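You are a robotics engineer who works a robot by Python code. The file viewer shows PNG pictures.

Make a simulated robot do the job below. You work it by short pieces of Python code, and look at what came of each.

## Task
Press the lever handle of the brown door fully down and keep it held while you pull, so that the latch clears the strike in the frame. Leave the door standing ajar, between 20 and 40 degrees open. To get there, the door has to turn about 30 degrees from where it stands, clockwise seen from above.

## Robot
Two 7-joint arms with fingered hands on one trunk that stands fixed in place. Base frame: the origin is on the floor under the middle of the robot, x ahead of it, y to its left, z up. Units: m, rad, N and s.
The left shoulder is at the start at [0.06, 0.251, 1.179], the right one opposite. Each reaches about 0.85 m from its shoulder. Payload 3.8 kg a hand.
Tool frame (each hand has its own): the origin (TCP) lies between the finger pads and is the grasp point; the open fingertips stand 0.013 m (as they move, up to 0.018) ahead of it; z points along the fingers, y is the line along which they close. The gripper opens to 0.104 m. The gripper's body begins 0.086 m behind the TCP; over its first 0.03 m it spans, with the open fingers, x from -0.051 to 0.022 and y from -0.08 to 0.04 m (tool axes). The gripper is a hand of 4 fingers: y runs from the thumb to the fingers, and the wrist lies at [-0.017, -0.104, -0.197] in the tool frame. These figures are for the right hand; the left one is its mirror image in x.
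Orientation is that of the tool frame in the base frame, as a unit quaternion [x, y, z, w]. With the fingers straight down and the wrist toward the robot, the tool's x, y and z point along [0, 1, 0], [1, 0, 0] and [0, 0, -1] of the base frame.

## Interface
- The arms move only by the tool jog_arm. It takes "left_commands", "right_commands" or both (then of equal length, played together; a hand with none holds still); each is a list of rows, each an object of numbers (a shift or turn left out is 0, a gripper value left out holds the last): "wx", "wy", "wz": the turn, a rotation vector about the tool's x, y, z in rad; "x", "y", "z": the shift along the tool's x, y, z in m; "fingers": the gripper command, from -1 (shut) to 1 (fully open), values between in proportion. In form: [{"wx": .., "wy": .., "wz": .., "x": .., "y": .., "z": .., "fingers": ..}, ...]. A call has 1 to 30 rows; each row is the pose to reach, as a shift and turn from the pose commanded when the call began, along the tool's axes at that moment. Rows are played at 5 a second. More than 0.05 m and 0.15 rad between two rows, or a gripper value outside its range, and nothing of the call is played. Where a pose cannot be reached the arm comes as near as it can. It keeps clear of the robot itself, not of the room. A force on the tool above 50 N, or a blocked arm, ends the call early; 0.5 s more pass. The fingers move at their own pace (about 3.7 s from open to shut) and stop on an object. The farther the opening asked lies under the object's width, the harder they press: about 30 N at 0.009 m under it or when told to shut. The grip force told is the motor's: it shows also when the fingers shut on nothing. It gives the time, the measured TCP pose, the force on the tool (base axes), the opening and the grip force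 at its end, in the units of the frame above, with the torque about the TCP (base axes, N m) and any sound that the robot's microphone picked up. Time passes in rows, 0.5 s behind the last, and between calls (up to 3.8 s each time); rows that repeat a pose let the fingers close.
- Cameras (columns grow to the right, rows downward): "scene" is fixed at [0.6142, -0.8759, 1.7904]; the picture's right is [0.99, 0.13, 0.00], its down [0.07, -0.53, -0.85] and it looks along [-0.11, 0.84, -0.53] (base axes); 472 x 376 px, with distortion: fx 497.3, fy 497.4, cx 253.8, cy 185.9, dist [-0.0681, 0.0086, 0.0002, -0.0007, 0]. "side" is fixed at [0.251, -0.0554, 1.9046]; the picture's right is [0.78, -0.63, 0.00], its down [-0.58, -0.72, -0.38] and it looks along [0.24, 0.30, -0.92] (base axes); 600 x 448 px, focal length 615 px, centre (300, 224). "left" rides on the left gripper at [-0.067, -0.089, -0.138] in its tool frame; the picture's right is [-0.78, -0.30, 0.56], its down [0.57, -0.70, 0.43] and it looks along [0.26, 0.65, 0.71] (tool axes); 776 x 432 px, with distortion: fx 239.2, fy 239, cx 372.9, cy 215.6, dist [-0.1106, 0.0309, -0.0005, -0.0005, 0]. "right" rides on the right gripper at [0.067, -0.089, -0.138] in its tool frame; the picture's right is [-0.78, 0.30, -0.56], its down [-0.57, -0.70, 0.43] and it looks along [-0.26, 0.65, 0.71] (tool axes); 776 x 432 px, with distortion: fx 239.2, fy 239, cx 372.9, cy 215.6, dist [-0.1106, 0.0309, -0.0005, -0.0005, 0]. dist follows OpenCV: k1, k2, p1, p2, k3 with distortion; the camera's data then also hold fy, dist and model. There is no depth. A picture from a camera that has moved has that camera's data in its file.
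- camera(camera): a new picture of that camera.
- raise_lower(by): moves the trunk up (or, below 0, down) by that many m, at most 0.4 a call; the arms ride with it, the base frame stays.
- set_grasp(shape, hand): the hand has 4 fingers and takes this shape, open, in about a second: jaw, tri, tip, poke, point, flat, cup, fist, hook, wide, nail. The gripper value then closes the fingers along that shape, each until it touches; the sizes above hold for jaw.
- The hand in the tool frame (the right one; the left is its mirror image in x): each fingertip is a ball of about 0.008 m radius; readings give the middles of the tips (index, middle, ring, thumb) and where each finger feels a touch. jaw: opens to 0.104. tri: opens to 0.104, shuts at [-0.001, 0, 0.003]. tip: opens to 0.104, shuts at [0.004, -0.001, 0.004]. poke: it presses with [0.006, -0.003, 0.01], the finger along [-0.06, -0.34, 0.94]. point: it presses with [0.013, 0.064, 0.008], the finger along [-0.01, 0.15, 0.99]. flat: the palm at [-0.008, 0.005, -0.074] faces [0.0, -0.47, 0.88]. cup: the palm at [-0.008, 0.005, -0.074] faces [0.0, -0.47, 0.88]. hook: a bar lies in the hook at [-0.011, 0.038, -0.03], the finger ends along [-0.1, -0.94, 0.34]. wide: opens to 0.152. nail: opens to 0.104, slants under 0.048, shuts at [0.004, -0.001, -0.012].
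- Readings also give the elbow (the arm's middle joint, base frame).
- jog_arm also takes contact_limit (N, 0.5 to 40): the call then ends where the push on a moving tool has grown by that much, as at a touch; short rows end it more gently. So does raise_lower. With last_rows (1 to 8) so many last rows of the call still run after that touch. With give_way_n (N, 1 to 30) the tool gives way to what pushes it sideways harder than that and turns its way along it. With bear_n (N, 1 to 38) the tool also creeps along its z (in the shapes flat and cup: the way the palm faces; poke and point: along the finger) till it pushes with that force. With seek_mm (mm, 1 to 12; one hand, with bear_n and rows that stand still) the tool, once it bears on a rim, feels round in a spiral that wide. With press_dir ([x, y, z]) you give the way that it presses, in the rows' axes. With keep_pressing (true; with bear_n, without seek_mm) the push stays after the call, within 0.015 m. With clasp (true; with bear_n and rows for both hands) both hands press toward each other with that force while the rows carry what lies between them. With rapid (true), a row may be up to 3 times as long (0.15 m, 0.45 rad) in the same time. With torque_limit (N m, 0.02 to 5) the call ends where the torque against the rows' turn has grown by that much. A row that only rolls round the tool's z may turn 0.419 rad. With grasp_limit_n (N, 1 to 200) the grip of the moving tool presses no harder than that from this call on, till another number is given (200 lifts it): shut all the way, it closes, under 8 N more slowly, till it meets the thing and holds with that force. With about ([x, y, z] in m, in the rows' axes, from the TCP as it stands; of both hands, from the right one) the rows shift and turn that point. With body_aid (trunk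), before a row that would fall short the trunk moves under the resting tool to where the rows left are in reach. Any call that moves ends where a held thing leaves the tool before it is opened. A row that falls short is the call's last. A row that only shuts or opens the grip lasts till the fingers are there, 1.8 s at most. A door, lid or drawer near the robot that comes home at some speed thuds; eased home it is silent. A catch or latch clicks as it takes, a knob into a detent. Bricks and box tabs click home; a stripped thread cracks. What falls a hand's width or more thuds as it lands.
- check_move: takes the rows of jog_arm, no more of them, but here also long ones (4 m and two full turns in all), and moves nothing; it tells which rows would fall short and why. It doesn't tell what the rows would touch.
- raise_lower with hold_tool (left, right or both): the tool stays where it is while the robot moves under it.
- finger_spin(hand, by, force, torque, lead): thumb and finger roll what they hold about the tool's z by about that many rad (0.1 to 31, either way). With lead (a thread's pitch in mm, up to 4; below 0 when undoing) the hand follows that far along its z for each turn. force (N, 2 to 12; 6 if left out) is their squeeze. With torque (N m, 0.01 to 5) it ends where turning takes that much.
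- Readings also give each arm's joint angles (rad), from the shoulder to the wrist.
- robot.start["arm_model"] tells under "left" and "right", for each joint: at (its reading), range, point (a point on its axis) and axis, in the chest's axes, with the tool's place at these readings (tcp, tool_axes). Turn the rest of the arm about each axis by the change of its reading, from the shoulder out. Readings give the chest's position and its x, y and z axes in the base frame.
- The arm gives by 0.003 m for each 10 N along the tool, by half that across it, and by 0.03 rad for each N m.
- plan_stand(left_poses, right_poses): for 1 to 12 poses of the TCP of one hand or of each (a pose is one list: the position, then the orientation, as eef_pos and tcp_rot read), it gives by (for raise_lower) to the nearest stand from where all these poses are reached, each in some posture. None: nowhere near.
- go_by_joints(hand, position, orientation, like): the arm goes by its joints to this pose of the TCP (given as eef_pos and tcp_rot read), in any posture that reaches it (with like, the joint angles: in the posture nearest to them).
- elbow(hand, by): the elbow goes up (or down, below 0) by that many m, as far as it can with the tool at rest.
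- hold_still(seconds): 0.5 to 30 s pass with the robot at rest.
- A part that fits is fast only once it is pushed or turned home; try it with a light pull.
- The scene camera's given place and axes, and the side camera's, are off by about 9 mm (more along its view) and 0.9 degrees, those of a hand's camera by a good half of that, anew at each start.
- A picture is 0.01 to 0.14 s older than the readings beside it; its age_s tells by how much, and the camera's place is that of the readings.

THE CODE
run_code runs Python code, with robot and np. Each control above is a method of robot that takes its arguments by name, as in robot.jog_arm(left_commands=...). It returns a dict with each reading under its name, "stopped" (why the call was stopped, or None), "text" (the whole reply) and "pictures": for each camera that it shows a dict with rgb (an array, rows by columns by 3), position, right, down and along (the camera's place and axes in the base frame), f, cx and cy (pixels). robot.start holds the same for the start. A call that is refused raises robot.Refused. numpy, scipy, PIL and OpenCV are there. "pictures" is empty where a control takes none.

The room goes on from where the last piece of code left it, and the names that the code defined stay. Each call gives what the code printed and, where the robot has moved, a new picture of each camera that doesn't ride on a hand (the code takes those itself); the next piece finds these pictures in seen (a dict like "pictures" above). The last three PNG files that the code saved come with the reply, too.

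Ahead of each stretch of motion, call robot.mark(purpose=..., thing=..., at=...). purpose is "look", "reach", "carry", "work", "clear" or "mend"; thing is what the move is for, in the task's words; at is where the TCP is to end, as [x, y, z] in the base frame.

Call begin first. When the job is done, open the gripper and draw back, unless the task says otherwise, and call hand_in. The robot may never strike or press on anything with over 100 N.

Request:
begin()

```text
The code runs in /workdir/runs/start0.
time: 0.0
left_eef_pos: [0.4497, 0.3936, 1.171]
left_tcp_rot: [0.707, 0.707, -0.001, 0.0]
left_contact_force: [-0.1, 1.0, 0.0]
left_moment: [0.01, -0.02, 0.0]
left_finger_gap: 0.1037
left_grasp_force: 0.1
left_shape: jaw
left_fingertips: [[-0.0118, 0.0588, 0.0035], [0.0118, 0.0606, 0.0039], [0.0344, 0.0597, -0.0003], [0.0001, -0.0598, 0.0007]]
left_joint angles: [1.178, 1.061, -0.19, 2.04, 1.255, -2.011, 0.555]
left_elbow: [0.2156, 0.5277, 1.1253]
right_eef_pos: [0.5858, -0.1328, 1.1611]
right_tcp_rot: [0.708, 0.707, -0.001, 0.0]
right_contact_force: [-0.3, -0.1, 0.5]
right_moment: [-0.03, 0.01, 0.03]
right_finger_gap: 0.1038
right_grasp_force: 0.0
right_shape: jaw
right_fingertips: [[0.0121, 0.0594, 0.0025], [-0.0105, 0.0601, 0.0043], [-0.0348, 0.0596, -0.0003], [-0.0005, -0.0599, 0.001]]
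right_joint angles: [1.991, 0.56, -1.44, 1.642, -1.855, 1.543, -2.073]
right_elbow: [0.331, -0.3998, 1.2713]
trunk travel left (down, up): [-0.331, 0.425]
chest position: [0.0441, -0.0003, 1.1802]
chest axes: [[0.9941, -0.0001, -0.1088], [0.0, 1.0, -0.0008], [0.1088, 0.0008, 0.9941]]
at 0 s; pictures: scene, side
```

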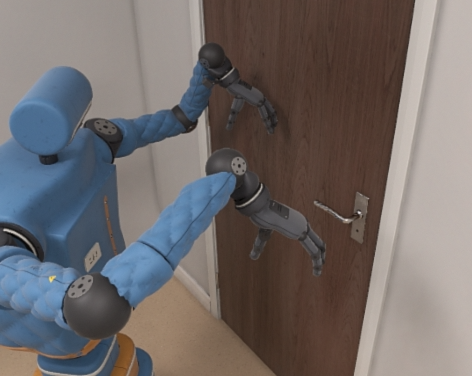

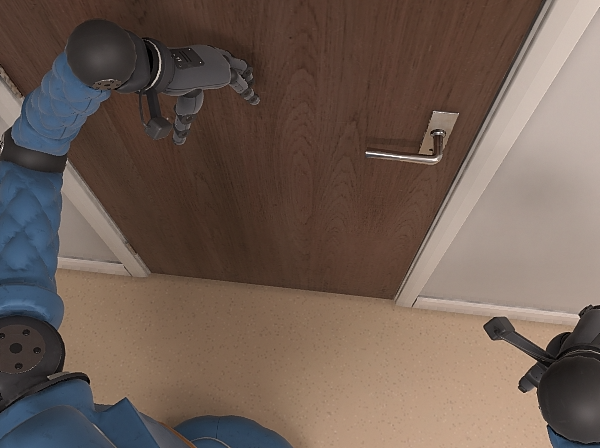

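```python
import cv2, json
from PIL import Image
print(robot.start.keys())
print(robot.start['arm_model'])
P={}
for c in ['scene','side','left','right']:
    r=robot.camera(camera=c)
    p=r['pictures'][c]; P[c]=p
    print(c,{k:v for k,v in p.items() if k!='rgb'})
def sv(a,name,s=2):
    Image.fromarray(cv2.resize(np.asarray(a,dtype=np.uint8),None,fx=s,fy=s,interpolation=cv2.INTER_CUBIC)).save(name)
sv(P['scene']['rgb'],'scene0.png',3);sv(P['side']['rgb'],'side0.png',2.5)
sv(P['left']['rgb'],'left0.png',2);sv(P['right']['rgb'],'right0.png',2)
```

```text
dict_keys(['stopped', 'text', 'time', 'left_eef_pos', 'left_tcp_rot', 'left_contact_force', 'left_moment', 'left_finger_gap', 'left_grasp_force', 'left_shape', 'left_fingertips', 'left_joint angles', 'left_elbow', 'right_eef_pos', 'right_tcp_rot', 'right_contact_force', 'right_moment', 'right_finger_gap', 'right_grasp_force', 'right_shape', 'right_fingertips', 'right_joint angles', 'right_elbow', 'trunk travel left (down, up)', 'chest position', 'chest axes', 'pictures', 'arm_model'])
{'left': {'at': [1.17757, 1.06186, -0.19094, 2.03977, 1.25419, -2.01097, 0.55519], 'range': [[-1.15192, 2.96706], [-0.40143, 2.56563], [-2.56563, 2.56563], [0.03491, 2.51327], [-2.86234, 2.86234], [-2.00713, 2.00713], [-3.00197, 3.00197]], 'point': [[0.0158, 0.1807, 0.0007], [0.0157, 0.2497, 0.0007], [0.0593, 0.3342, -0.0171], [0.1766, 0.5286, -0.0337], [0.2208, 0.5049, 0.0525], [0.2746, 0.4082, 0.2219], [0.3124, 0.4082, 0.1819]], 'axis': [[0.0001, -1.0, -0.0008], [0.3799, -0.0007, 0.925], [-0.4506, -0.8735, 0.1844], [0.7211, -0.4779, -0.5017], [-0.2659, 0.4778, -0.8373], [-0.3835, -0.8493, -0.3628], [-0.6869, -0.0004, 0.7268]], 'slides': [False, False, False, False, False, False, False], 'tcp': [0.4003, 0.3915, 0.0382], 'tool_axes': [[0.0004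, 1.0, 0.0009], [0.9938, -0.0005, 0.1112], [0.1112, 0.0008, -0.9938]]}, 'right': {'at': [1.99072, 0.56025, -1.4399, 1.64235, -1.85528, 1.542, -2.07345], 'range': [[-1.15192, 2.96706], [-0.40143, 2.56563], [-2.56563, 2.56563], [0.03491, 2.51327], [-2.86234, 2.86234], [-2.00713, 2.00713], [-3.00197, 3.00197]], 'point': [[0.0158, -0.1825, 0.0004], [0.0158, -0.2516, 0.0004], [0.0905, -0.303, 0.034], [0.2774, -0.3981, 0.1224], [0.3364, -0.3286, 0.1629], [0.4113, -0.1515, 0.2257], [0.4491, -0.1515, 0.1858]], 'axis': [[0.0001, -1.0, -0.0008], [0.4109, 0.0007, -0.9117], [0.7724, -0.5316, 0.3477], [-0.4706, -0.1113, 0.8753], [0.3703, 0.8755, 0.3104], [-0.6367, 0.4825, -0.6015], [0.6868, 0.0001, -0.7268]], 'slides': [False, False, False, False, False, False, False], 'tcp': [0.5369, -0.1346, 0.042], 'tool_axes': [[0.0006, 1.0, 0.0007], [0.9938, -0.0007, 0.1111], [0.1111, 0.0006, -0.9938]]}}
scene {'position': array([ 0.6142, -0.8759,  1.7904]), 'right': array([0.9919, 0.1268, 0.    ]), 'down': array([ 0.0678, -0.5303, -0.8451]), 'along': array([-0.1072,  0.8383, -0.5346]), 'f': 497.3, 'cx': 253.8, 'cy': 185.9, 'fy': 497.4, 'dist': array([-0.0681,  0.0086,  0.0002, -0.0007,  0.    ]), 'model': 'radial', 'age_s': 0.113}
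side {'position': array([ 0.251 , -0.0554,  1.9046]), 'right': array([ 0.7806, -0.6251,  0.    ]), 'down': array([-0.5775, -0.7212, -0.3827]), 'along': array([ 0.2392,  0.2987, -0.9239]), 'f': 615.4, 'cx': 300.0, 'cy': 224.0, 'age_s': 0.104}
left {'position': array([0.36  , 0.327 , 1.3099]), 'right': array([-0.2961, -0.776 , -0.557 ]), 'down': array([-0.7019,  0.5723, -0.4241]), 'along': array([ 0.6478,  0.2654, -0.714 ]), 'f': 239.2, 'cx': 372.9, 'cy': 215.6, 'fy': 239.0, 'dist': array([-0.1106,  0.0309, -0.0005, -0.0005,  0.    ]), 'model': 'radial', 'age_s': 0.1}
right {'position': array([ 0.4978, -0.0652,  1.2986]), 'right': array([ 0.2961, -0.7755,  0.5577]), 'down': array([-0.7033, -0.5721, -0.4221]), 'along': array([ 0.6463, -0.2672, -0.7148]), 'f': 239.2, 'cx': 372.9, 'cy': 215.6, 'fy': 239.0, 'dist': array([-0.1106,  0.0309, -0.0005, -0.0005,  0.    ]), 'model': 'radial', 'age_s': 0.114}
at 0 s; pictures: side0.png, left0.png, right0.png
```

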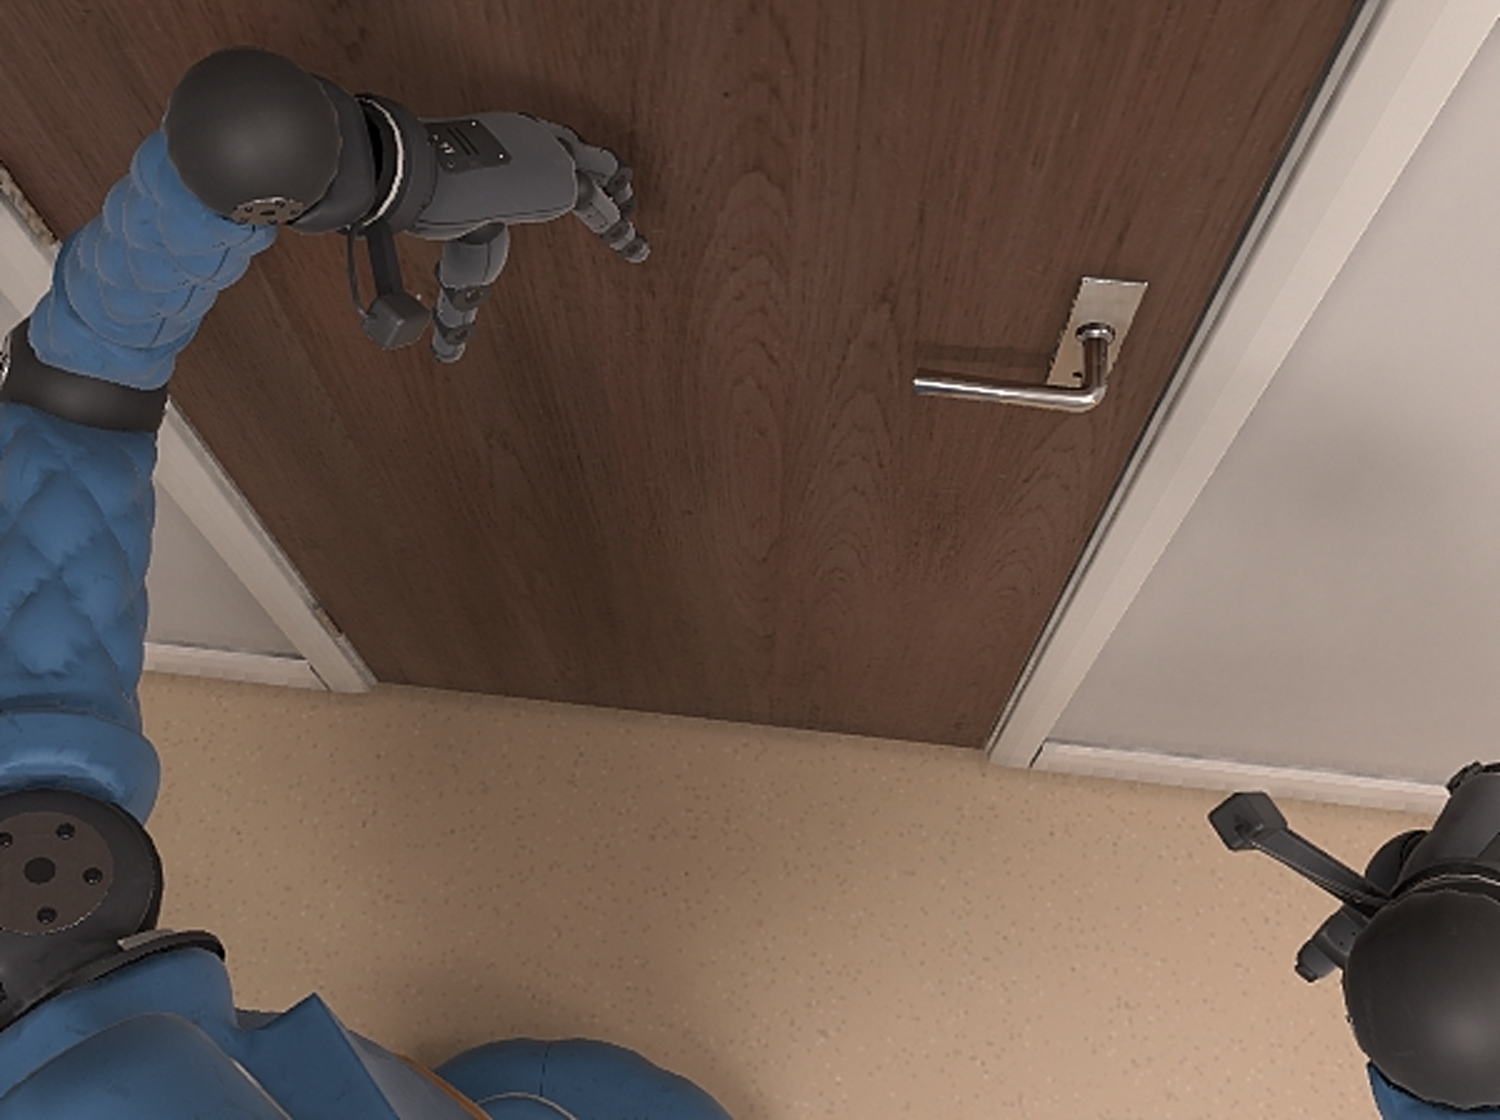

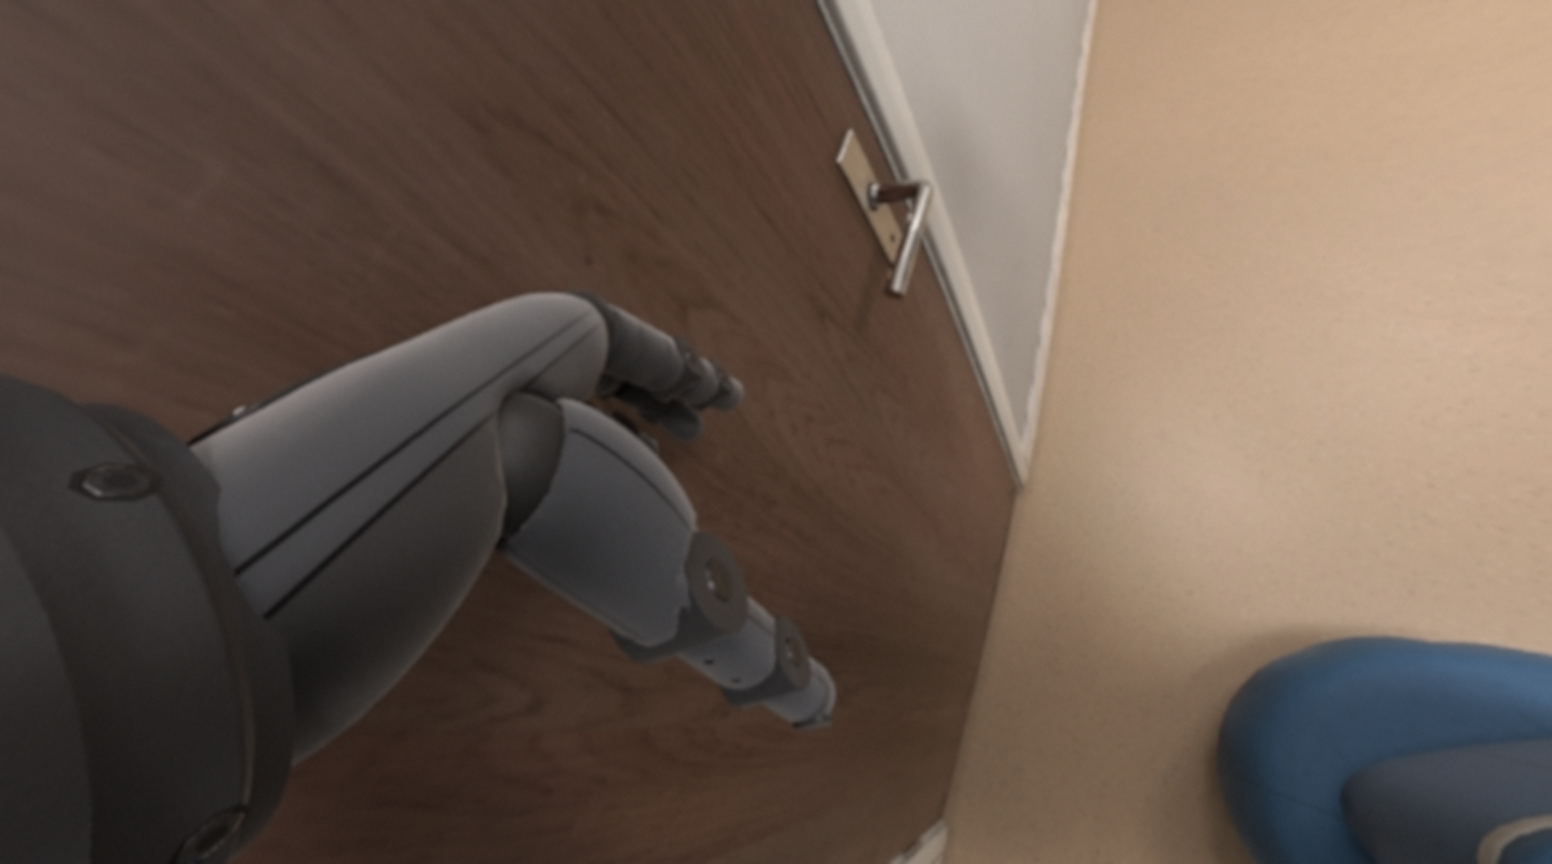

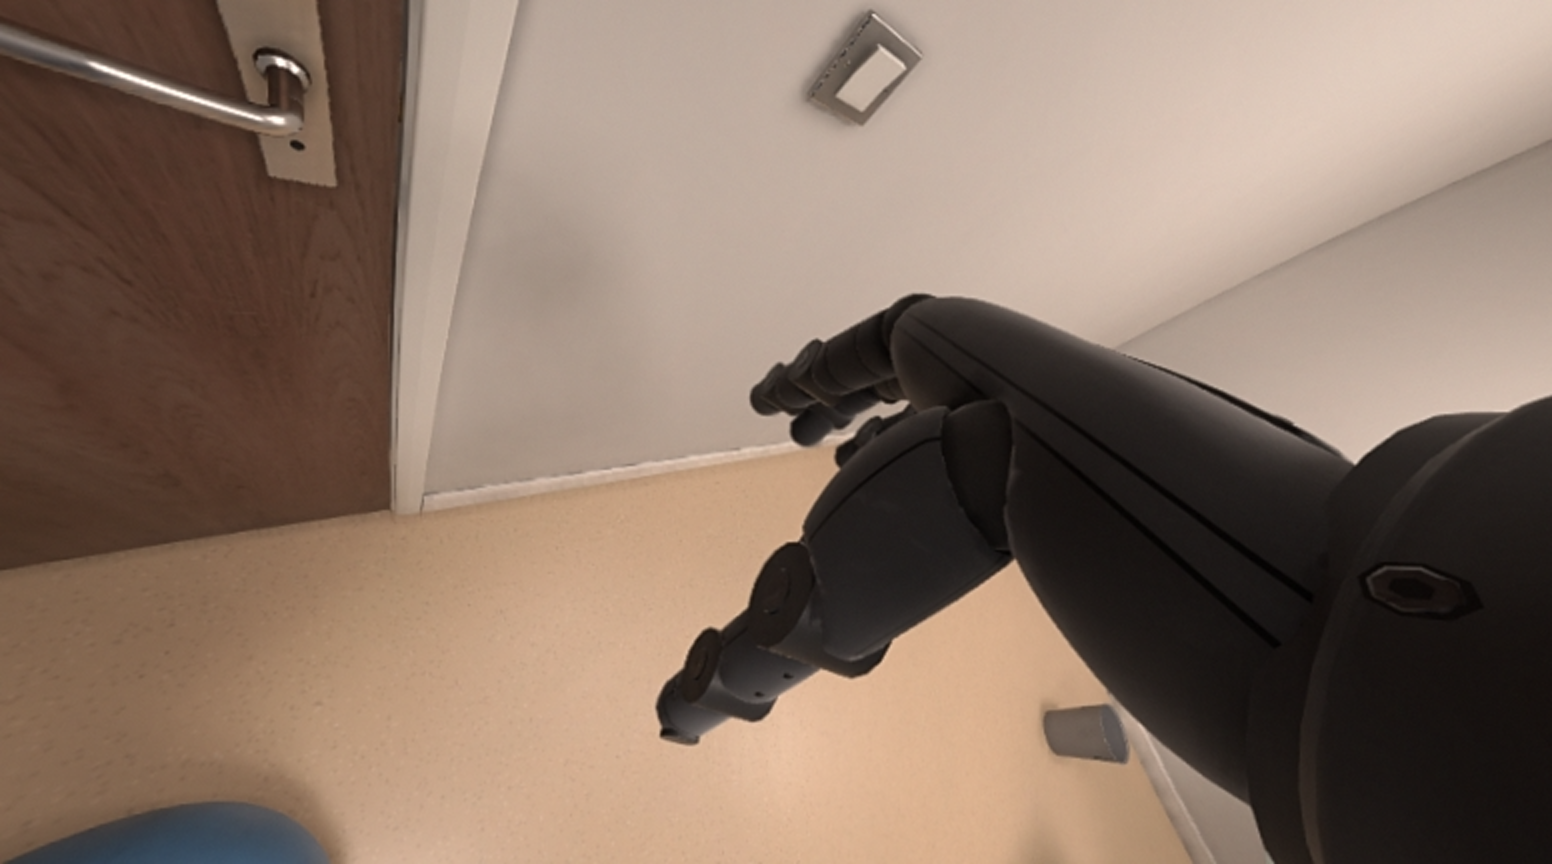

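View /workdir/runs/start0/scene0.png

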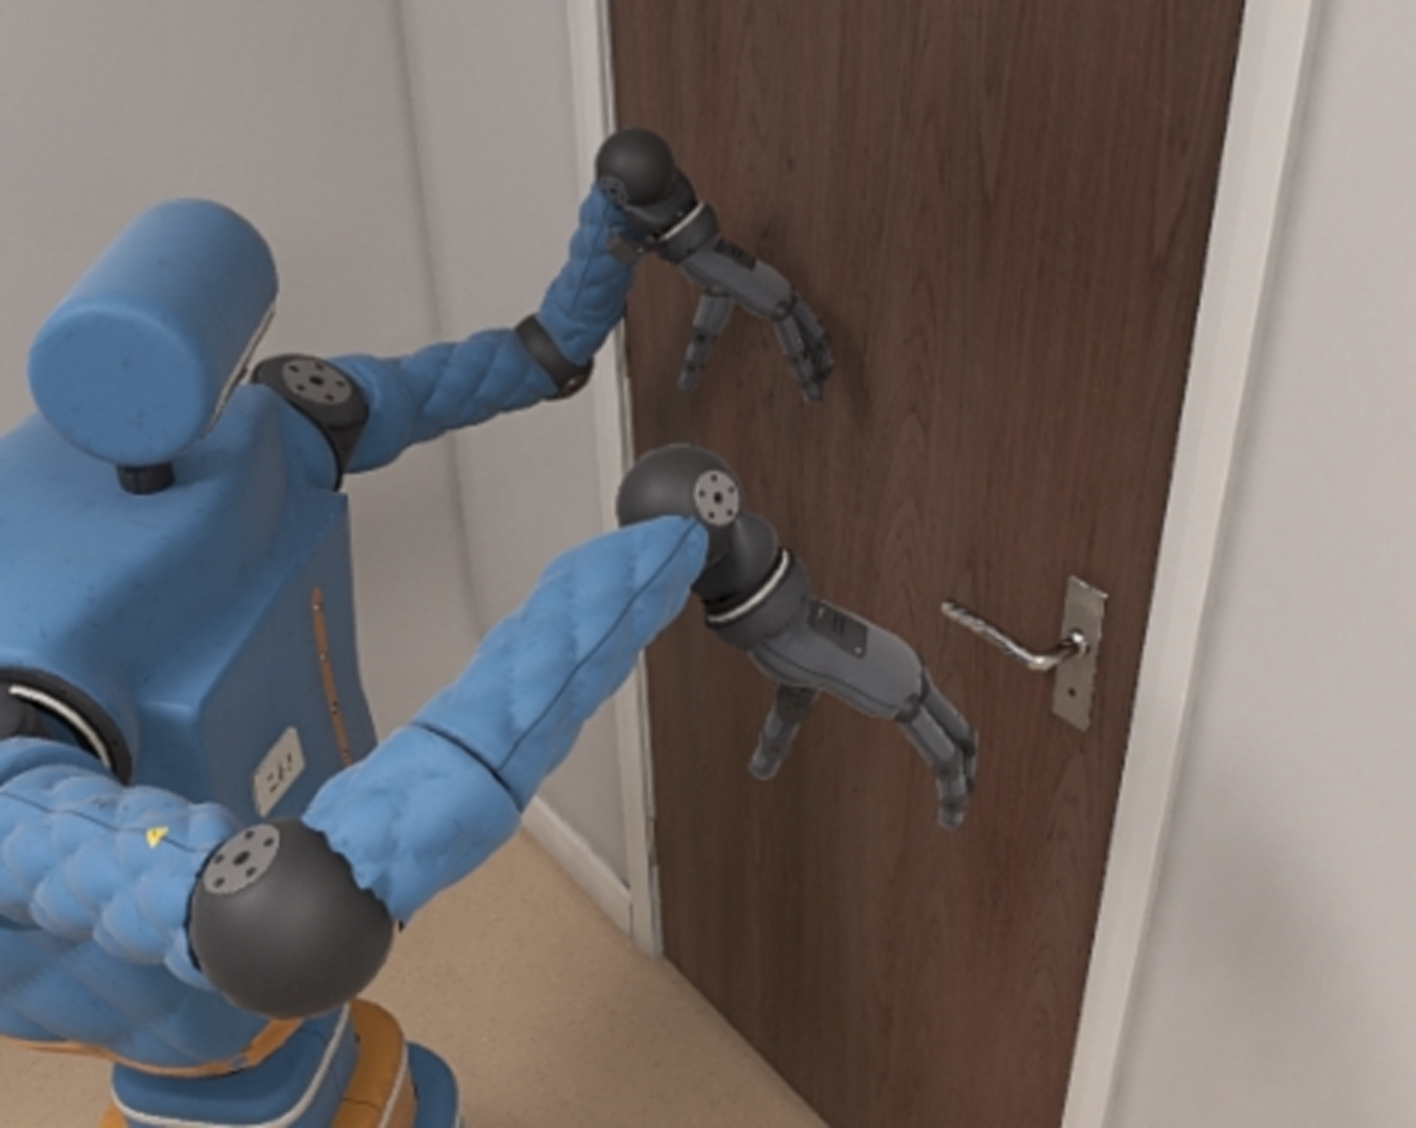

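```python
from scipy.spatial.transform import Rotation as Rot, Slerp
from scipy.optimize import least_squares
np.set_printoptions(precision=4,suppress=True,linewidth=150)
def Km(p): return np.array([[p['f'],0,p['cx']],[0,p.get('fy',p['f']),p['cy']],[0,0,1.]])
def Rm(p): return np.array([p['right'],p['down'],p['along']]).T
def ray(p,u,v):
    d=np.array(p.get('dist',np.zeros(5)),float)
    x=cv2.undistortPointsIter(np.array([[[u,v]]],float),Km(p),d,None,None,(3,100,1e-9))[0,0]
    r=Rm(p)@np.array([x[0],x[1],1]); return np.array(p['position']),r/np.linalg.norm(r)
def proj(p,X):
    X=np.atleast_2d(X).astype(float); Xc=(X-p['position'])@Rm(p)
    return cv2.projectPoints(Xc,np.zeros(3),np.zeros(3),Km(p),np.array(p.get('dist',np.zeros(5)),float))[0][:,0]
def tri(rays):
    A=np.zeros((3,3));b=np.zeros(3)
    for o,d in rays:
        M=np.eye(3)-np.outer(d,d);A+=M;b+=M@o
    X=np.linalg.solve(A,b)
    return X,np.array([np.linalg.norm(np.cross(X-o,d)) for o,d in rays])
def onz(r,z): o,d=r; return o+d*(z-o[2])/d[2]
S={'scene':3,'side':2.5,'left':2,'right':2}
def rr(c,u,v): return ray(P[c],(u+.5)/S[c]-.5,(v+.5)/S[c]-.5)
obs={'tip':{'scene':(945,606),'side':(916,384),'left':(897,291)},
'bend':{'scene':(1038,664),'side':(1093,399),'left':(925,189),'right':(286,121)},
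'rose':{'scene':(1077,643),'side':(1096,334),'left':(874,196),'right':(282,70)},
'pTL':{'scene':(1071,576),'side':(1083,278),'left':(838,160)},
'pTR':{'scene':(1106,596),'side':(1147,283),'left':(851,130)},
'pBL':{'scene':(1053,709),'side':(1047,384),'right':(268,176)},
'pBR':{'scene':(1087,732),'right':(336,186)},
'footL':{'scene':(663,957),'side':(378,682),'left':(945,818)},
'footR':{'side':(985,749),'left':(1019,486),'right':(390,510)}}
X={}
for k,o in obs.items():
    X[k],e=tri([rr(c,*uv) for c,uv in o.items()]);print(k,X[k],e)
for k in ['footL','footR']:
    for c,uv in obs[k].items(): print(k,c,onz(rr(c,*uv),0.005))
print(onz(rr('scene',830,1127),.005),onz(rr('right',0,570),.005))
def crop(p,box,s,name):
    a=p['rgb'][box[1]:box[3],box[0]:box[2]]; sv(a,name,s)
crop(P['side'],(350,95,490,185),10,'c1.png')
crop(P['scene'],(300,180,390,255),12,'c2.png')
crop(P['right'],(0,0,230,110),6,'c3.png')
```

```text
tip [0.6399 0.2643 1.0254] [0.0032 0.0053 0.0056]
bend [0.7205 0.1866 1.0277] [0.0032 0.0081 0.0044 0.0069]
rose [0.7544 0.2195 1.0296] [0.0027 0.0077 0.0046 0.006 ]
pTL [0.7449 0.2344 1.0862] [0.0021 0.0054 0.0057]
pTR [0.7734 0.2066 1.0856] [0.0022 0.0051 0.0049]
pBL [0.7419 0.2317 0.9459] [0.0031 0.006  0.0071]
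pBR [0.7751 0.2185 0.9317] [0.0027 0.0027]
footL [0.2577 0.726  0.0176] [0.0054 0.004  0.0051]
footR [0.7973 0.1766 0.0595] [0.0128 0.0097 0.0101]
footL scene [0.2498 0.7366 0.005 ]
footL side [0.2601 0.7277 0.005 ]
footL left [0.2597 0.7342 0.005 ]
footR side [0.8134 0.1702 0.005 ]
footR left [0.8247 0.1762 0.005 ]
footR right [0.8024 0.194  0.005 ]
[0.5402 0.4536 0.005 ] [0.4511 0.551  0.005 ]
at 0 s; pictures: c1.png, c2.png, c3.png
```

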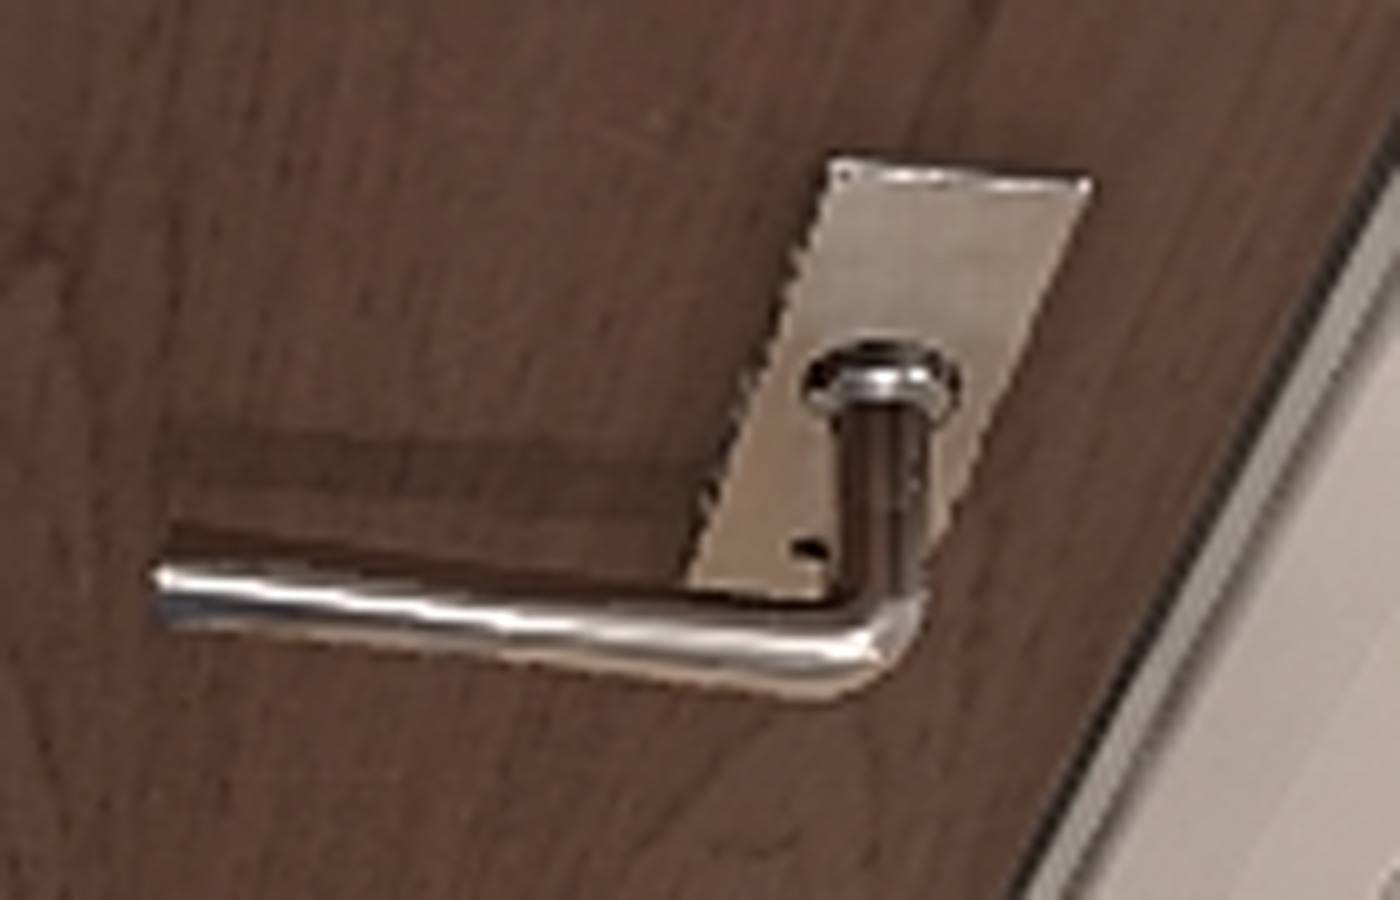

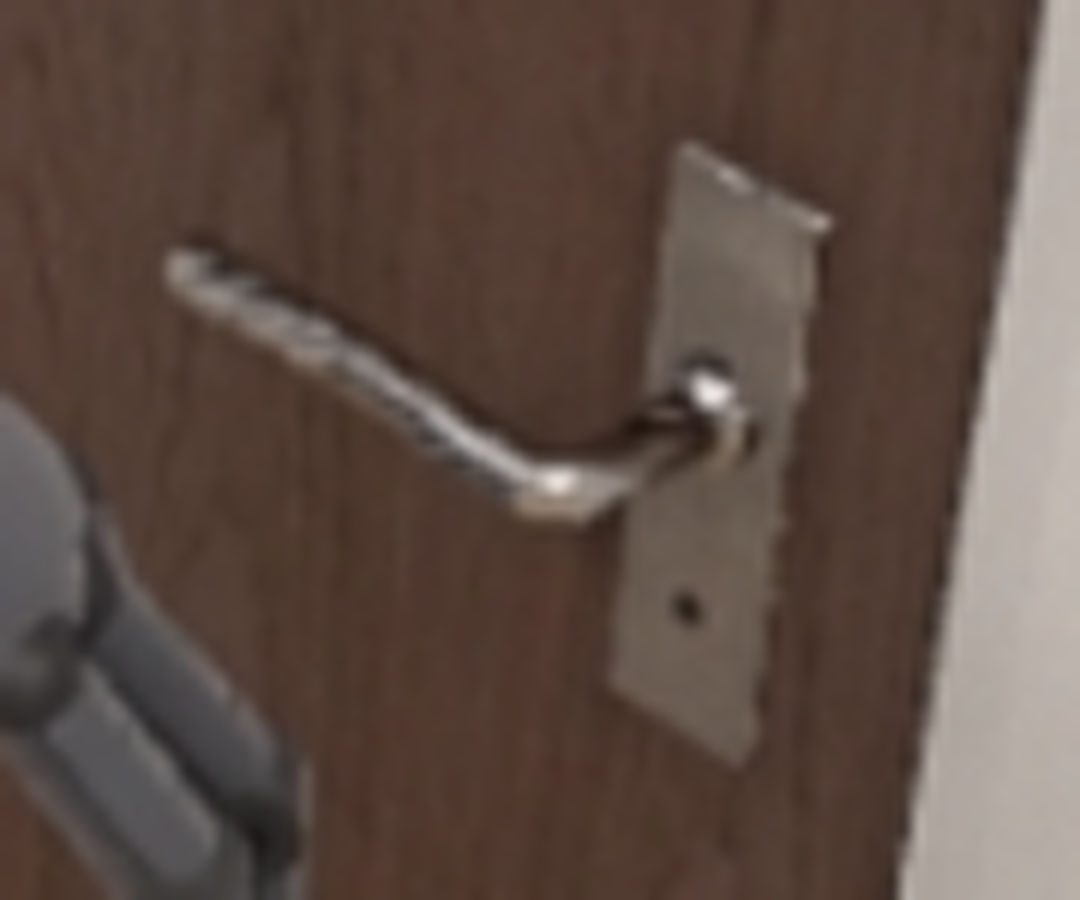

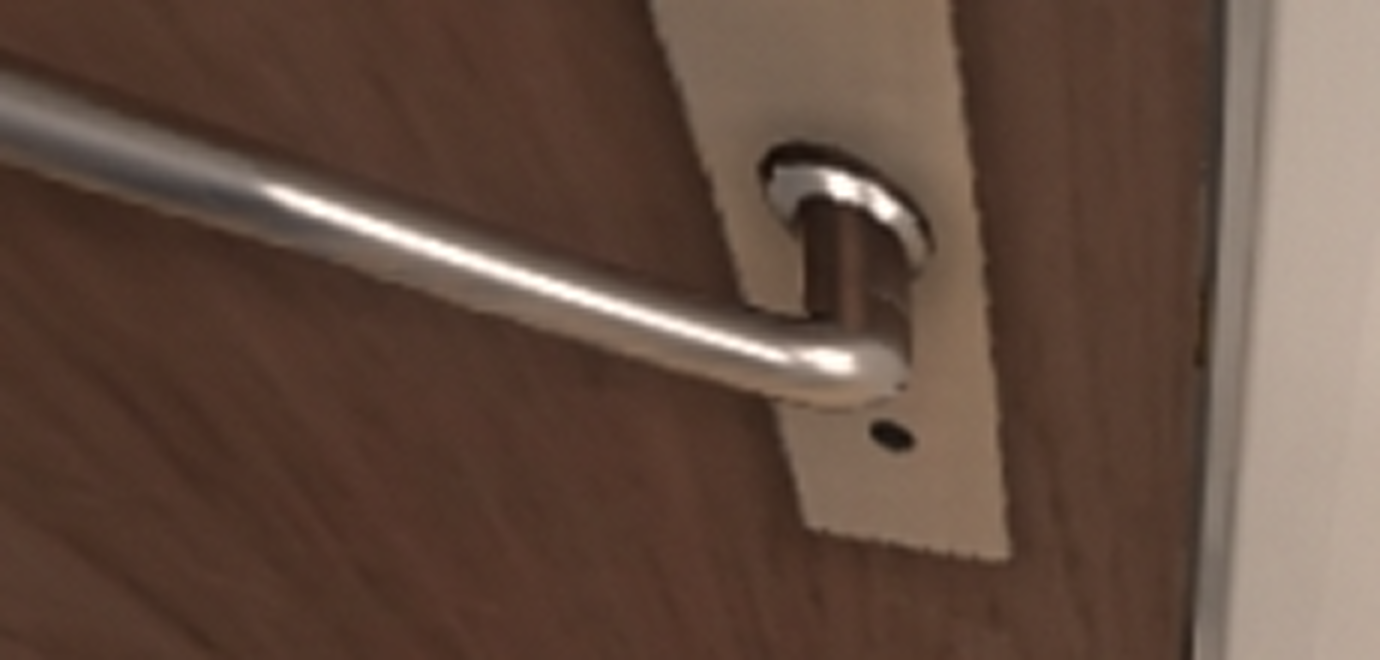

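```python
def px(c,u,v): return np.array([(u+.5)/S[c]-.5,(v+.5)/S[c]-.5])
def cp(box,s,u,v): return np.array([box[0]+(u+.5)/s-.5,box[1]+(v+.5)/s-.5])
print('chest corner',tri([rr('scene',345,495),rr('side',315,995)]))
for z in [0.1,0.2,0.3]: print('base edge',z,onz(rr('side',560,1040),z),onz(rr('side',730,1118),z),onz(rr('left',1220,750),z),onz(rr('right',215,803),z))
crop(P['left'],(400,50,490,160),9,'c1.png')
crop(P['side'],(0,50,170,290),5,'c2.png')
crop(P['scene'],(170,100,260,330),5,'c3.png')
# project fingertips as a check of the fixed cameras
st=robot.start
for h in ['left','right']:
    R=Rot.from_quat(st[h+'_tcp_rot']).as_matrix(); T=np.array(st[h+'_fingertips'])@R.T+st[h+'_eef_pos']
    for c in ['scene','side',h]:
        print(h,c,((proj(P[c],T)+.5)*S[c]-.5).round(0).tolist())
```

```text
chest corner (array([0.1448, 0.1328, 1.1827]), array([0.0054, 0.0054]))
base edge 0.1 [0.1862 0.2068 0.1   ] [0.2841 0.0226 0.1   ] [0.2134 0.2051 0.1   ] [0.2806 0.0647 0.1   ]
base edge 0.2 [0.1898 0.1922 0.2   ] [0.2823 0.0183 0.2   ] [0.2255 0.2152 0.2   ] [0.2987 0.0538 0.2   ]
base edge 0.3 [0.1934 0.1777 0.3   ] [0.2804 0.0139 0.3   ] [0.2376 0.2252 0.3   ] [0.3168 0.043  0.3   ]
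left scene [[821.0, 401.0], [825.0, 391.0], [826.0, 377.0], [698.0, 386.0]]
left side [[623.0, 240.0], [601.0, 212.0], [576.0, 183.0], [437.0, 337.0]]
left left [[730.0, 404.0], [690.0, 432.0], [649.0, 457.0], [804.0, 690.0]]
right scene [[957.0, 767.0], [957.0, 793.0], [956.0, 813.0], [773.0, 763.0]]
right side [[1453.0, 772.0], [1487.0, 807.0], [1529.0, 844.0], [1305.0, 945.0]]
right right [[766.0, 403.0], [802.0, 433.0], [847.0, 459.0], [691.0, 696.0]]
at 0 s; pictures: c1.png, c2.png, c3.png
```

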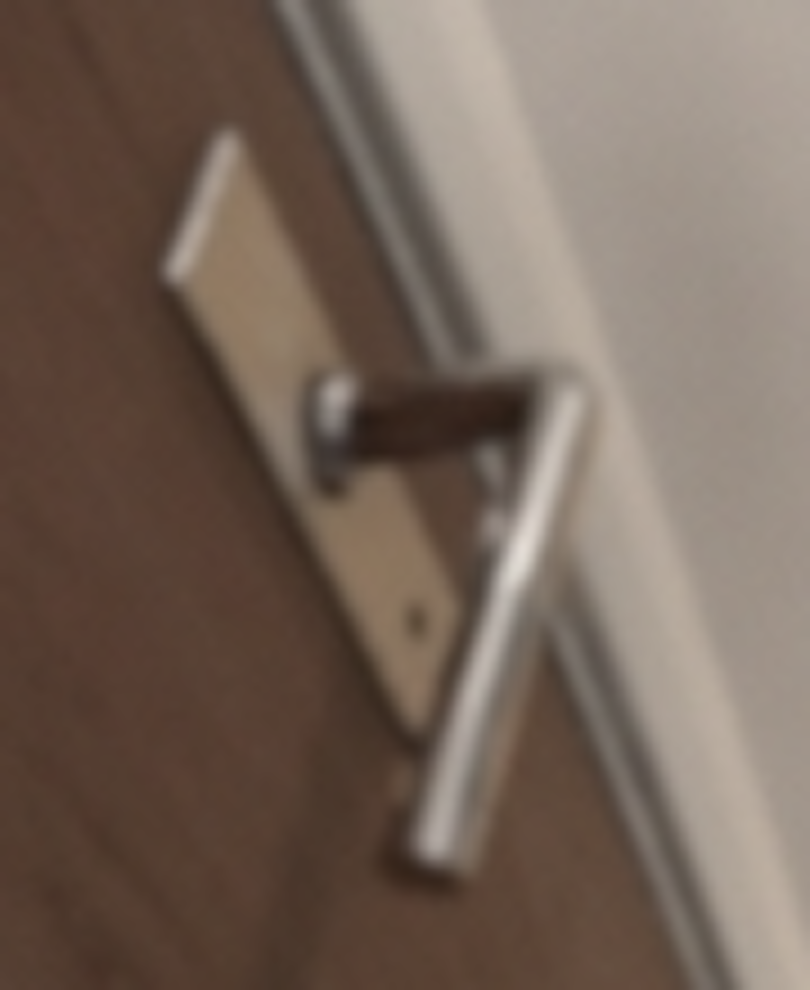

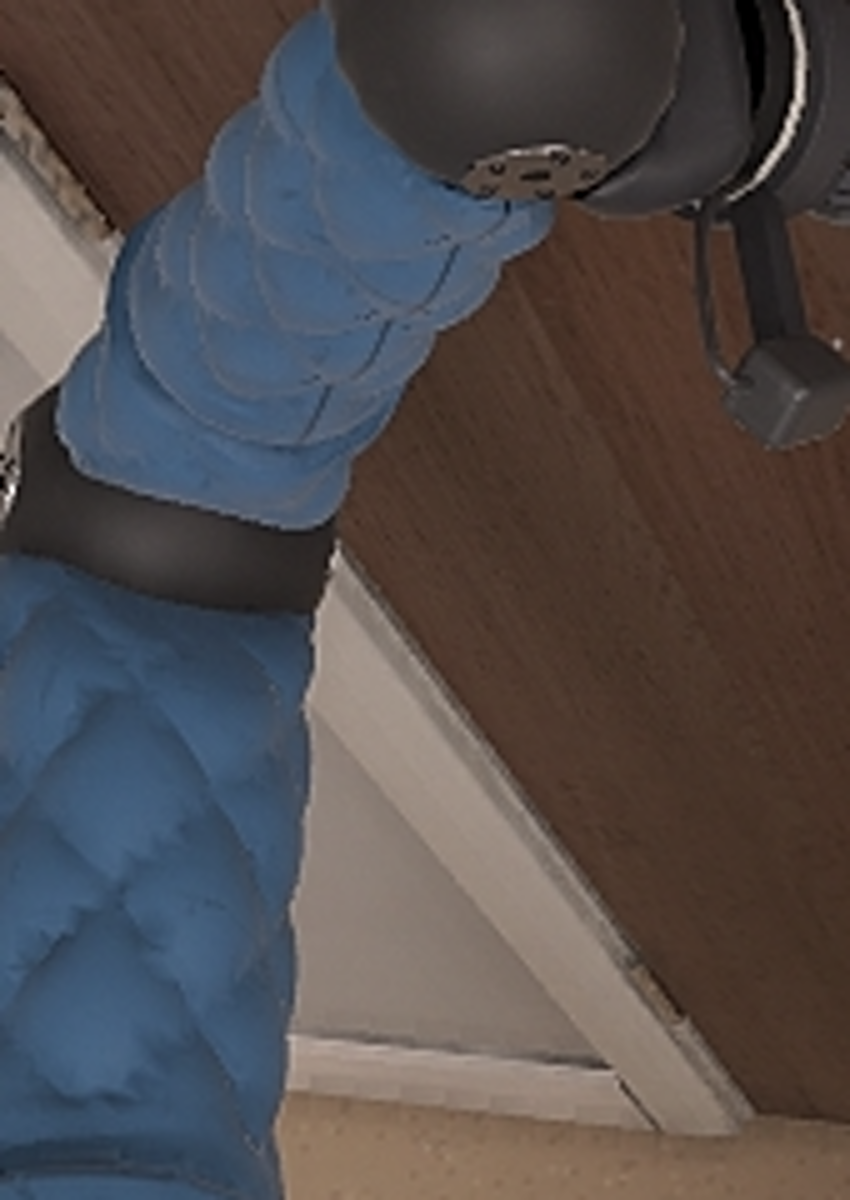

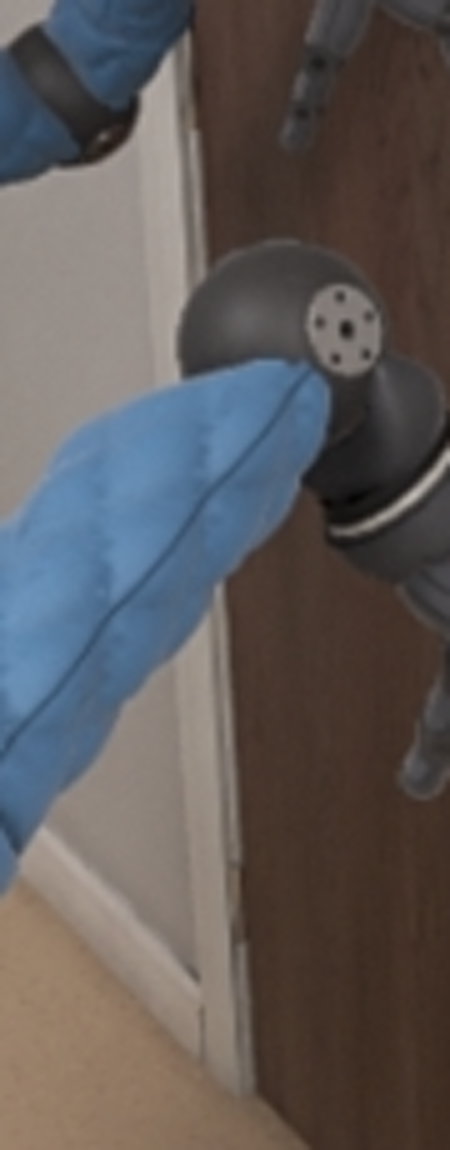

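```python
bs=(350,95,490,185);bc=(300,180,390,255);br=(0,0,230,110);bl=(400,50,490,160)
def tipsW(st,h):
    R=Rot.from_quat(st[h+'_tcp_rot']).as_matrix(); return np.array(st[h+'_fingertips'])@R.T+st[h+'_eef_pos']
TL,TR=tipsW(st,'left'),tipsW(st,'right')
OB=[('side','tip',cp(bs,10,160,577),.7),('scene','tip',cp(bc,12,178,268),.8),('left','tip',cp(bl,9,428,858),.8),
('side','rose',cp(bs,10,882,385),.6),('scene','rose',cp(bc,12,715,412),.7),('left','rose',cp(bl,9,332,432),.8),('right','rose',cp(br,6,846,215),.8),
('side','bend',cp(bs,10,876,657),1.2),('scene','bend',cp(bc,12,555,505),1.2),('left','bend',cp(bl,9,568,392),1.3),('right','bend',cp(br,6,864,375),1.8),
('side','pTL',cp(bs,10,832,163),.6),('scene','pTL',cp(bc,12,675,142),.6),('left','pTL',cp(bl,9,172,275),.8),
('side','pTR',cp(bs,10,1093,184),.6),('scene','pTR',cp(bc,12,826,222),.7),('left','pTR',cp(bl,9,233,125),.8),
('scene','pBL',cp(bc,12,608,682),.7),('right','pBL',cp(br,6,806,526),.7),
('scene','pBR',cp(bc,12,742,772),.7),('right','pBR',cp(br,6,1012,560),.7),
('side','key',cp(bs,10,811,548),.5),('scene','key',cp(bc,12,686,608),.5),('left','key',cp(bl,9,416,622),.5),('right','key',cp(br,6,892,436),.5),
('scene','footL',px('scene',663,957),1),('side','footL',px('side',378,682),1),('left','footL',px('left',945,818),1),
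('side','footR',px('side',985,749),1),('left','footR',px('left',1019,486),1),('right','footR',px('right',390,510),1),
('scene','lt',px('scene',688,381),1.2),('scene','li',px('scene',812,394),1.2),('scene','rt',px('scene',763,766),1.2),
('side','li',px('side',637,250),1.5),('side','lt',px('side',449,347),1.5),('side','rt',px('side',1312,962),2.5),
('right','ri',px('right',766,399),2),('left','li',px('left',729,394),2),('right','rm',px('right',808,428),2),('left','lm',px('left',683,422),2)]
# points on lines: door's foot (along u), latch edge and hinge edge (vertical)
LN=[('scene','foot',px('scene',830,1127)),('right','foot',px('right',0,570)),
('scene','edgeR',px('scene',1243,0)),('scene','edgeR',px('scene',1061,1127)),('side','edgeR',px('side',1357,0)),('right','edgeR',px('right',405,0)),('left','edgeR',px('left',817,0)),
('scene','edgeL',px('scene',610,0)),('side','edgeL',px('side',170,398))]
cams=['scene','side','left','right']
def model(m):
    rx,ry,rz,a,L,h,pw,pt,pb,kz,sL,sR,fz=m
    u=np.array([np.cos(a),np.sin(a),0]);n=np.array([-np.sin(a),np.cos(a),0]);z=np.array([0,0,1.]) # u: hinge->latch ; n: into the door
    r=np.array([rx,ry,rz]) # on the plate face
    f=r+n*.005;f0=np.array([f[0],f[1],fz])
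    return dict(rose=r-n*.002,bend=r-n*h,tip=r-n*h-u*L,pTL=r-u*pw+z*pt,pTR=r+u*pw+z*pt,pBL=r-u*pw-z*pb,pBR=r+u*pw-z*pb,key=r-z*kz,
      footL=f0-u*sL,footR=f0+u*sR,lt=TL[3],li=TL[0],lm=TL[1],rt=TR[3],ri=TR[0],rm=TR[1]),u,n
def adj(p,d):
    q=dict(p);R=Rm(p)@Rot.from_rotvec(d[3:]).as_matrix();q['position']=np.array(p['position'])+Rm(p)@d[:3]
    q['right'],q['down'],q['along']=R.T;return q
def resid(x):
    M,u,n=model(x[:13]);C={c:adj(P[c],x[13+6*i:19+6*i]) for i,c in enumerate(cams)};r=[]
    for c,k,uv,s in OB: r+=list((proj(C[c],M[k])[0]-uv)/s)
    for c,k,uv in LN:
        o,d=ray(C[c],*uv); p0,dd={'foot':(M['footL'],u),'edgeR':(M['footR'],np.array([0,0,1.])),'edgeL':(M['footL'],np.array([0,0,1.]))}[k]
        nn=np.cross(p0-o,dd);nn/=np.linalg.norm(nn);r.append(nn@d*C[c]['f']/1.5)
    for i,c in enumerate(cams):
        k=1 if i<2 else .55; d=x[13+6*i:19+6*i]
        r+=list(d[:3]/(np.array([.005,.005,.008])*k))+list(d[3:]/(.009*k))
    r.append((x[12]-.008)/.004)
    return np.array(r)
x0=np.r_[.756,.221,1.03,-.78,.115,.05,.02,.056,.09,.05,.71,.06,.008,np.zeros(24)]
sol=least_squares(resid,x0,x_scale=.01);xs=sol.x
sd=np.sqrt(np.diag(np.linalg.inv(sol.jac.T@sol.jac)))
print(xs[:13],np.degrees(xs[3]));print(sd[:13]);print(xs[13:].reshape(4,6));print(sol.cost,len(sol.fun),sol.fun.round(1))
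M,u,n=model(xs[:13]);print(M)
```

```text
[ 0.7616  0.2268  1.0207 -0.7836  0.1164  0.0518  0.0206  0.0606  0.0892  0.0561  0.7205  0.0637  0.0083] -44.89532705114377
[0.0017 0.0016 0.0017 0.0044 0.001  0.0009 0.0004 0.001  0.0012 0.0009 0.0034 0.0013 0.0037]
[[ 0.0037 -0.0005  0.0081 -0.001   0.0025  0.0052]
 [-0.0006 -0.0029 -0.0012  0.0033 -0.0053 -0.0047]
 [ 0.0013  0.0029  0.0025 -0.005  -0.0001  0.0022]
 [-0.0012  0.0016  0.0072 -0.0005  0.0036 -0.0006]]
15.242526909315128 116 [ 0.   0.3  0.3 -0.9  0.5  0.1 -0.1  0.3 -0.5  0.1  0.   0.3  0.9 -0.  -0.3 -0.6  0.  -0.6 -0.3 -0.7 -0.1  0.2 -0.5 -0.1  0.2 -0.4  0.3 -0.4 -0.2
  0.6 -0.6 -0.  -0.5  0.1 -0.2  0.1 -0.8 -0.1 -0.1 -0.1 -0.7  0.3  1.1 -0.7  0.5  0.6  0.1  0.2  0.3  0.1 -0.4 -0.5  0.   0.3 -0.5 -0.3 -0.6  0.2
  0.2  0.9  0.8 -0.8  0.3  0.9  0.1  1.4  0.3 -0.6 -0.7  0.2 -0.1 -0.2  0.3 -0.5  0.4 -0.3 -0.5  0.1 -0.8  0.2  1.   0.2 -0.2 -0.2 -0.4  0.1 -0.4
  0.   1.   0.2 -0.3  0.7 -0.1  1.  -0.1  0.3  0.6 -0.1 -0.6 -0.1  0.4 -0.6 -0.5  0.5  1.1  0.6 -1.  -0.   0.4 -0.4  0.6  1.6 -0.1  0.7 -0.1  0.1]
{'rose': array([0.7602, 0.2253, 1.0207]), 'bend': array([0.725 , 0.19  , 1.0207]), 'tip': array([0.6426, 0.2722, 1.0207]), 'pTL': array([0.747 , 0.2413, 1.0813]), 'pTR': array([0.7762, 0.2122, 1.0813]), 'pBL': array([0.747 , 0.2413, 0.9315]), 'pBR': array([0.7762, 0.2122, 0.9315]), 'key': array([0.7616, 0.2268, 0.9646]), 'footL': array([0.2548, 0.7388, 0.0083]), 'footR': array([0.8103, 0.1853, 0.0083]), 'lt': array([0.3899, 0.3937, 1.1704]), 'li': array([0.5085, 0.3818, 1.1674]), 'lm': array([0.5103, 0.4054, 1.167 ]), 'rt': array([ 0.5259, -0.1332,  1.1602]), 'ri': array([ 0.6452, -0.1208,  1.1585]), 'rm': array([ 0.6459, -0.1434,  1.1567])}
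at 0 s; pictures: none, as the robot has not moved
```

```python
Z=np.array([0,0,1.])
CAMD={c:xs[13+6*i:19+6*i] for i,c in enumerate(cams)}
PIV=M['bend'].copy(); HINGE=M['footL']-n*.007-u*.002; HINGE[2]=0
def rv(v): return Rot.from_rotvec(v).as_matrix()
def grasp_pose(pitch,s,bar_tool,yaw=0):
    # bar_tool: the point of the tool frame that lies on the bar's axis, s from the pivot
    p=np.radians(pitch); z=n*np.cos(p)-Z*np.sin(p); y=n*np.sin(p)+Z*np.cos(p); x=np.cross(y,z)
    R=np.array([x,y,z]).T@rv([0,np.radians(yaw),0])
    return PIV-u*s-R@np.array(bar_tool),R
def moved(pose,lev,door):
    p,R=pose; A=rv(-n*np.radians(lev)); p=PIV+A@(p-PIV);R=A@R
    B=rv(-Z*np.radians(door)); return HINGE+B@(p-HINGE),B@R
def pose_of(r,h): return np.array(r[h+'_eef_pos']),Rot.from_quat(r[h+'_tcp_rot']).as_matrix()
def rows(cur,poses,f=None):
    out=[]
    for i,(p,R) in enumerate(poses):
        d=cur[1].T@(p-cur[0]);w=Rot.from_matrix(cur[1].T@R).as_rotvec()
        o=dict(x=d[0],y=d[1],z=d[2],wx=w[0],wy=w[1],wz=w[2])
        if f is not None: o['fingers']=f[i] if hasattr(f,'__len__') else f
        out.append({k:float(v) for k,v in o.items()})
    return out
W={'right':np.array([-.017,-.104,-.197]),'left':np.array([.017,-.104,-.197])}
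print(moved(grasp_pose(45,.08,[0,0,0]),40,0)[0])
for h in ['right']:
  for pitch in [30,45,60,75]:
    g=grasp_pose(pitch,.075,[-.011 if h=='right' else .011,0,-.008])
    seq=[(g[0]-g[1][:,2]*.08,g[1]),g,moved(g,20,0),moved(g,35,0),moved(g,45,0)]+[moved(g,45,d) for d in [5,10,15,20,24,27,30]]+[moved(g,20,30),moved(g,0,30)]
    r=robot.check_move(**{h+'_commands':rows(pose_of(st,h),seq)})
    print(h,pitch,r['text']);print([ (s[0]+s[1]@W[h]).round(3).tolist() for s in [seq[1],seq[4],seq[11],seq[13]]])
```

```text
[0.6816 0.2333 0.9693]
right 30 right hand would fall short: row 1, 2, 3, 4, 5, 6, 7, 8, 9, 10, 11, 12, 13, 14 (row 1: joint 5 at its end (1 is at the shoulder); short by 0.12 m and 0.436 rad; the last pose is in reach with the trunk moved by 0.2 m; with body_aid the robot looks for a place from which the rows are in reach)
right fingertips at the last pose, as now bent (base frame): [[0.4, 0.129, 1.067], [0.407, 0.107, 1.068], [0.409, 0.083, 1.069], [0.344, 0.101, 0.965]]
[[0.524, 0.086, 1.025], [0.536, 0.074, 0.975], [0.167, 0.019, 0.975], [0.162, 0.035, 1.025]]
right 45 right hand would fall short: row 3, 4, 5, 6, 7, 8, 9, 10, 11, 12, 13, 14 (row 3: joint 5, 7 at its end (1 is at the shoulder); short by 0.018 m and 0.227 rad; the last pose is in reach with the trunk moved by 0.2 m; with body_aid the robot looks for a place from which the rows are in reach)
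right fingertips at the last pose, as now bent (base frame): [[0.41, 0.131, 1.056], [0.417, 0.11, 1.056], [0.42, 0.085, 1.058], [0.33, 0.098, 0.973]]
[[0.53, 0.092, 1.081], [0.514, 0.108, 1.014], [0.165, 0.059, 1.014], [0.171, 0.037, 1.081]]
right 60 right hand would fall short: row 5, 11, 12, 13, 14 (row 5: joint 2, 5 at its end (1 is at the shoulder); short by 0.006 m and 0.087 rad; the last pose is in reach with the trunk moved by 0.2 m; with body_aid the robot looks for a place from which the rows are in reach)
right fingertips at the last pose, as now bent (base frame): [[0.417, 0.133, 1.042], [0.424, 0.111, 1.041], [0.428, 0.088, 1.044], [0.319, 0.095, 0.984]]
[[0.546, 0.108, 1.132], [0.504, 0.149, 1.051], [0.177, 0.1, 1.051], [0.192, 0.043, 1.132]]
right 75 right hand would fall short: row 1, 2, 3, 4, 5, 6, 12 (row 1: joint 2, 7 at its end (1 is at the shoulder); short by 0.006 m and 0.0 rad; another posture of the arm reaches the last pose; with body_aid the robot looks for a place from which the rows are in reach)
right fingertips at the last pose, as now bent (base frame): [[0.42, 0.134, 1.026], [0.427, 0.112, 1.026], [0.431, 0.088, 1.029], [0.312, 0.092, 0.997]]
[[0.571, 0.133, 1.176], [0.507, 0.196, 1.082], [0.203, 0.139, 1.082], [0.226, 0.052, 1.176]]
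at 0 s; pictures: scene, side
```

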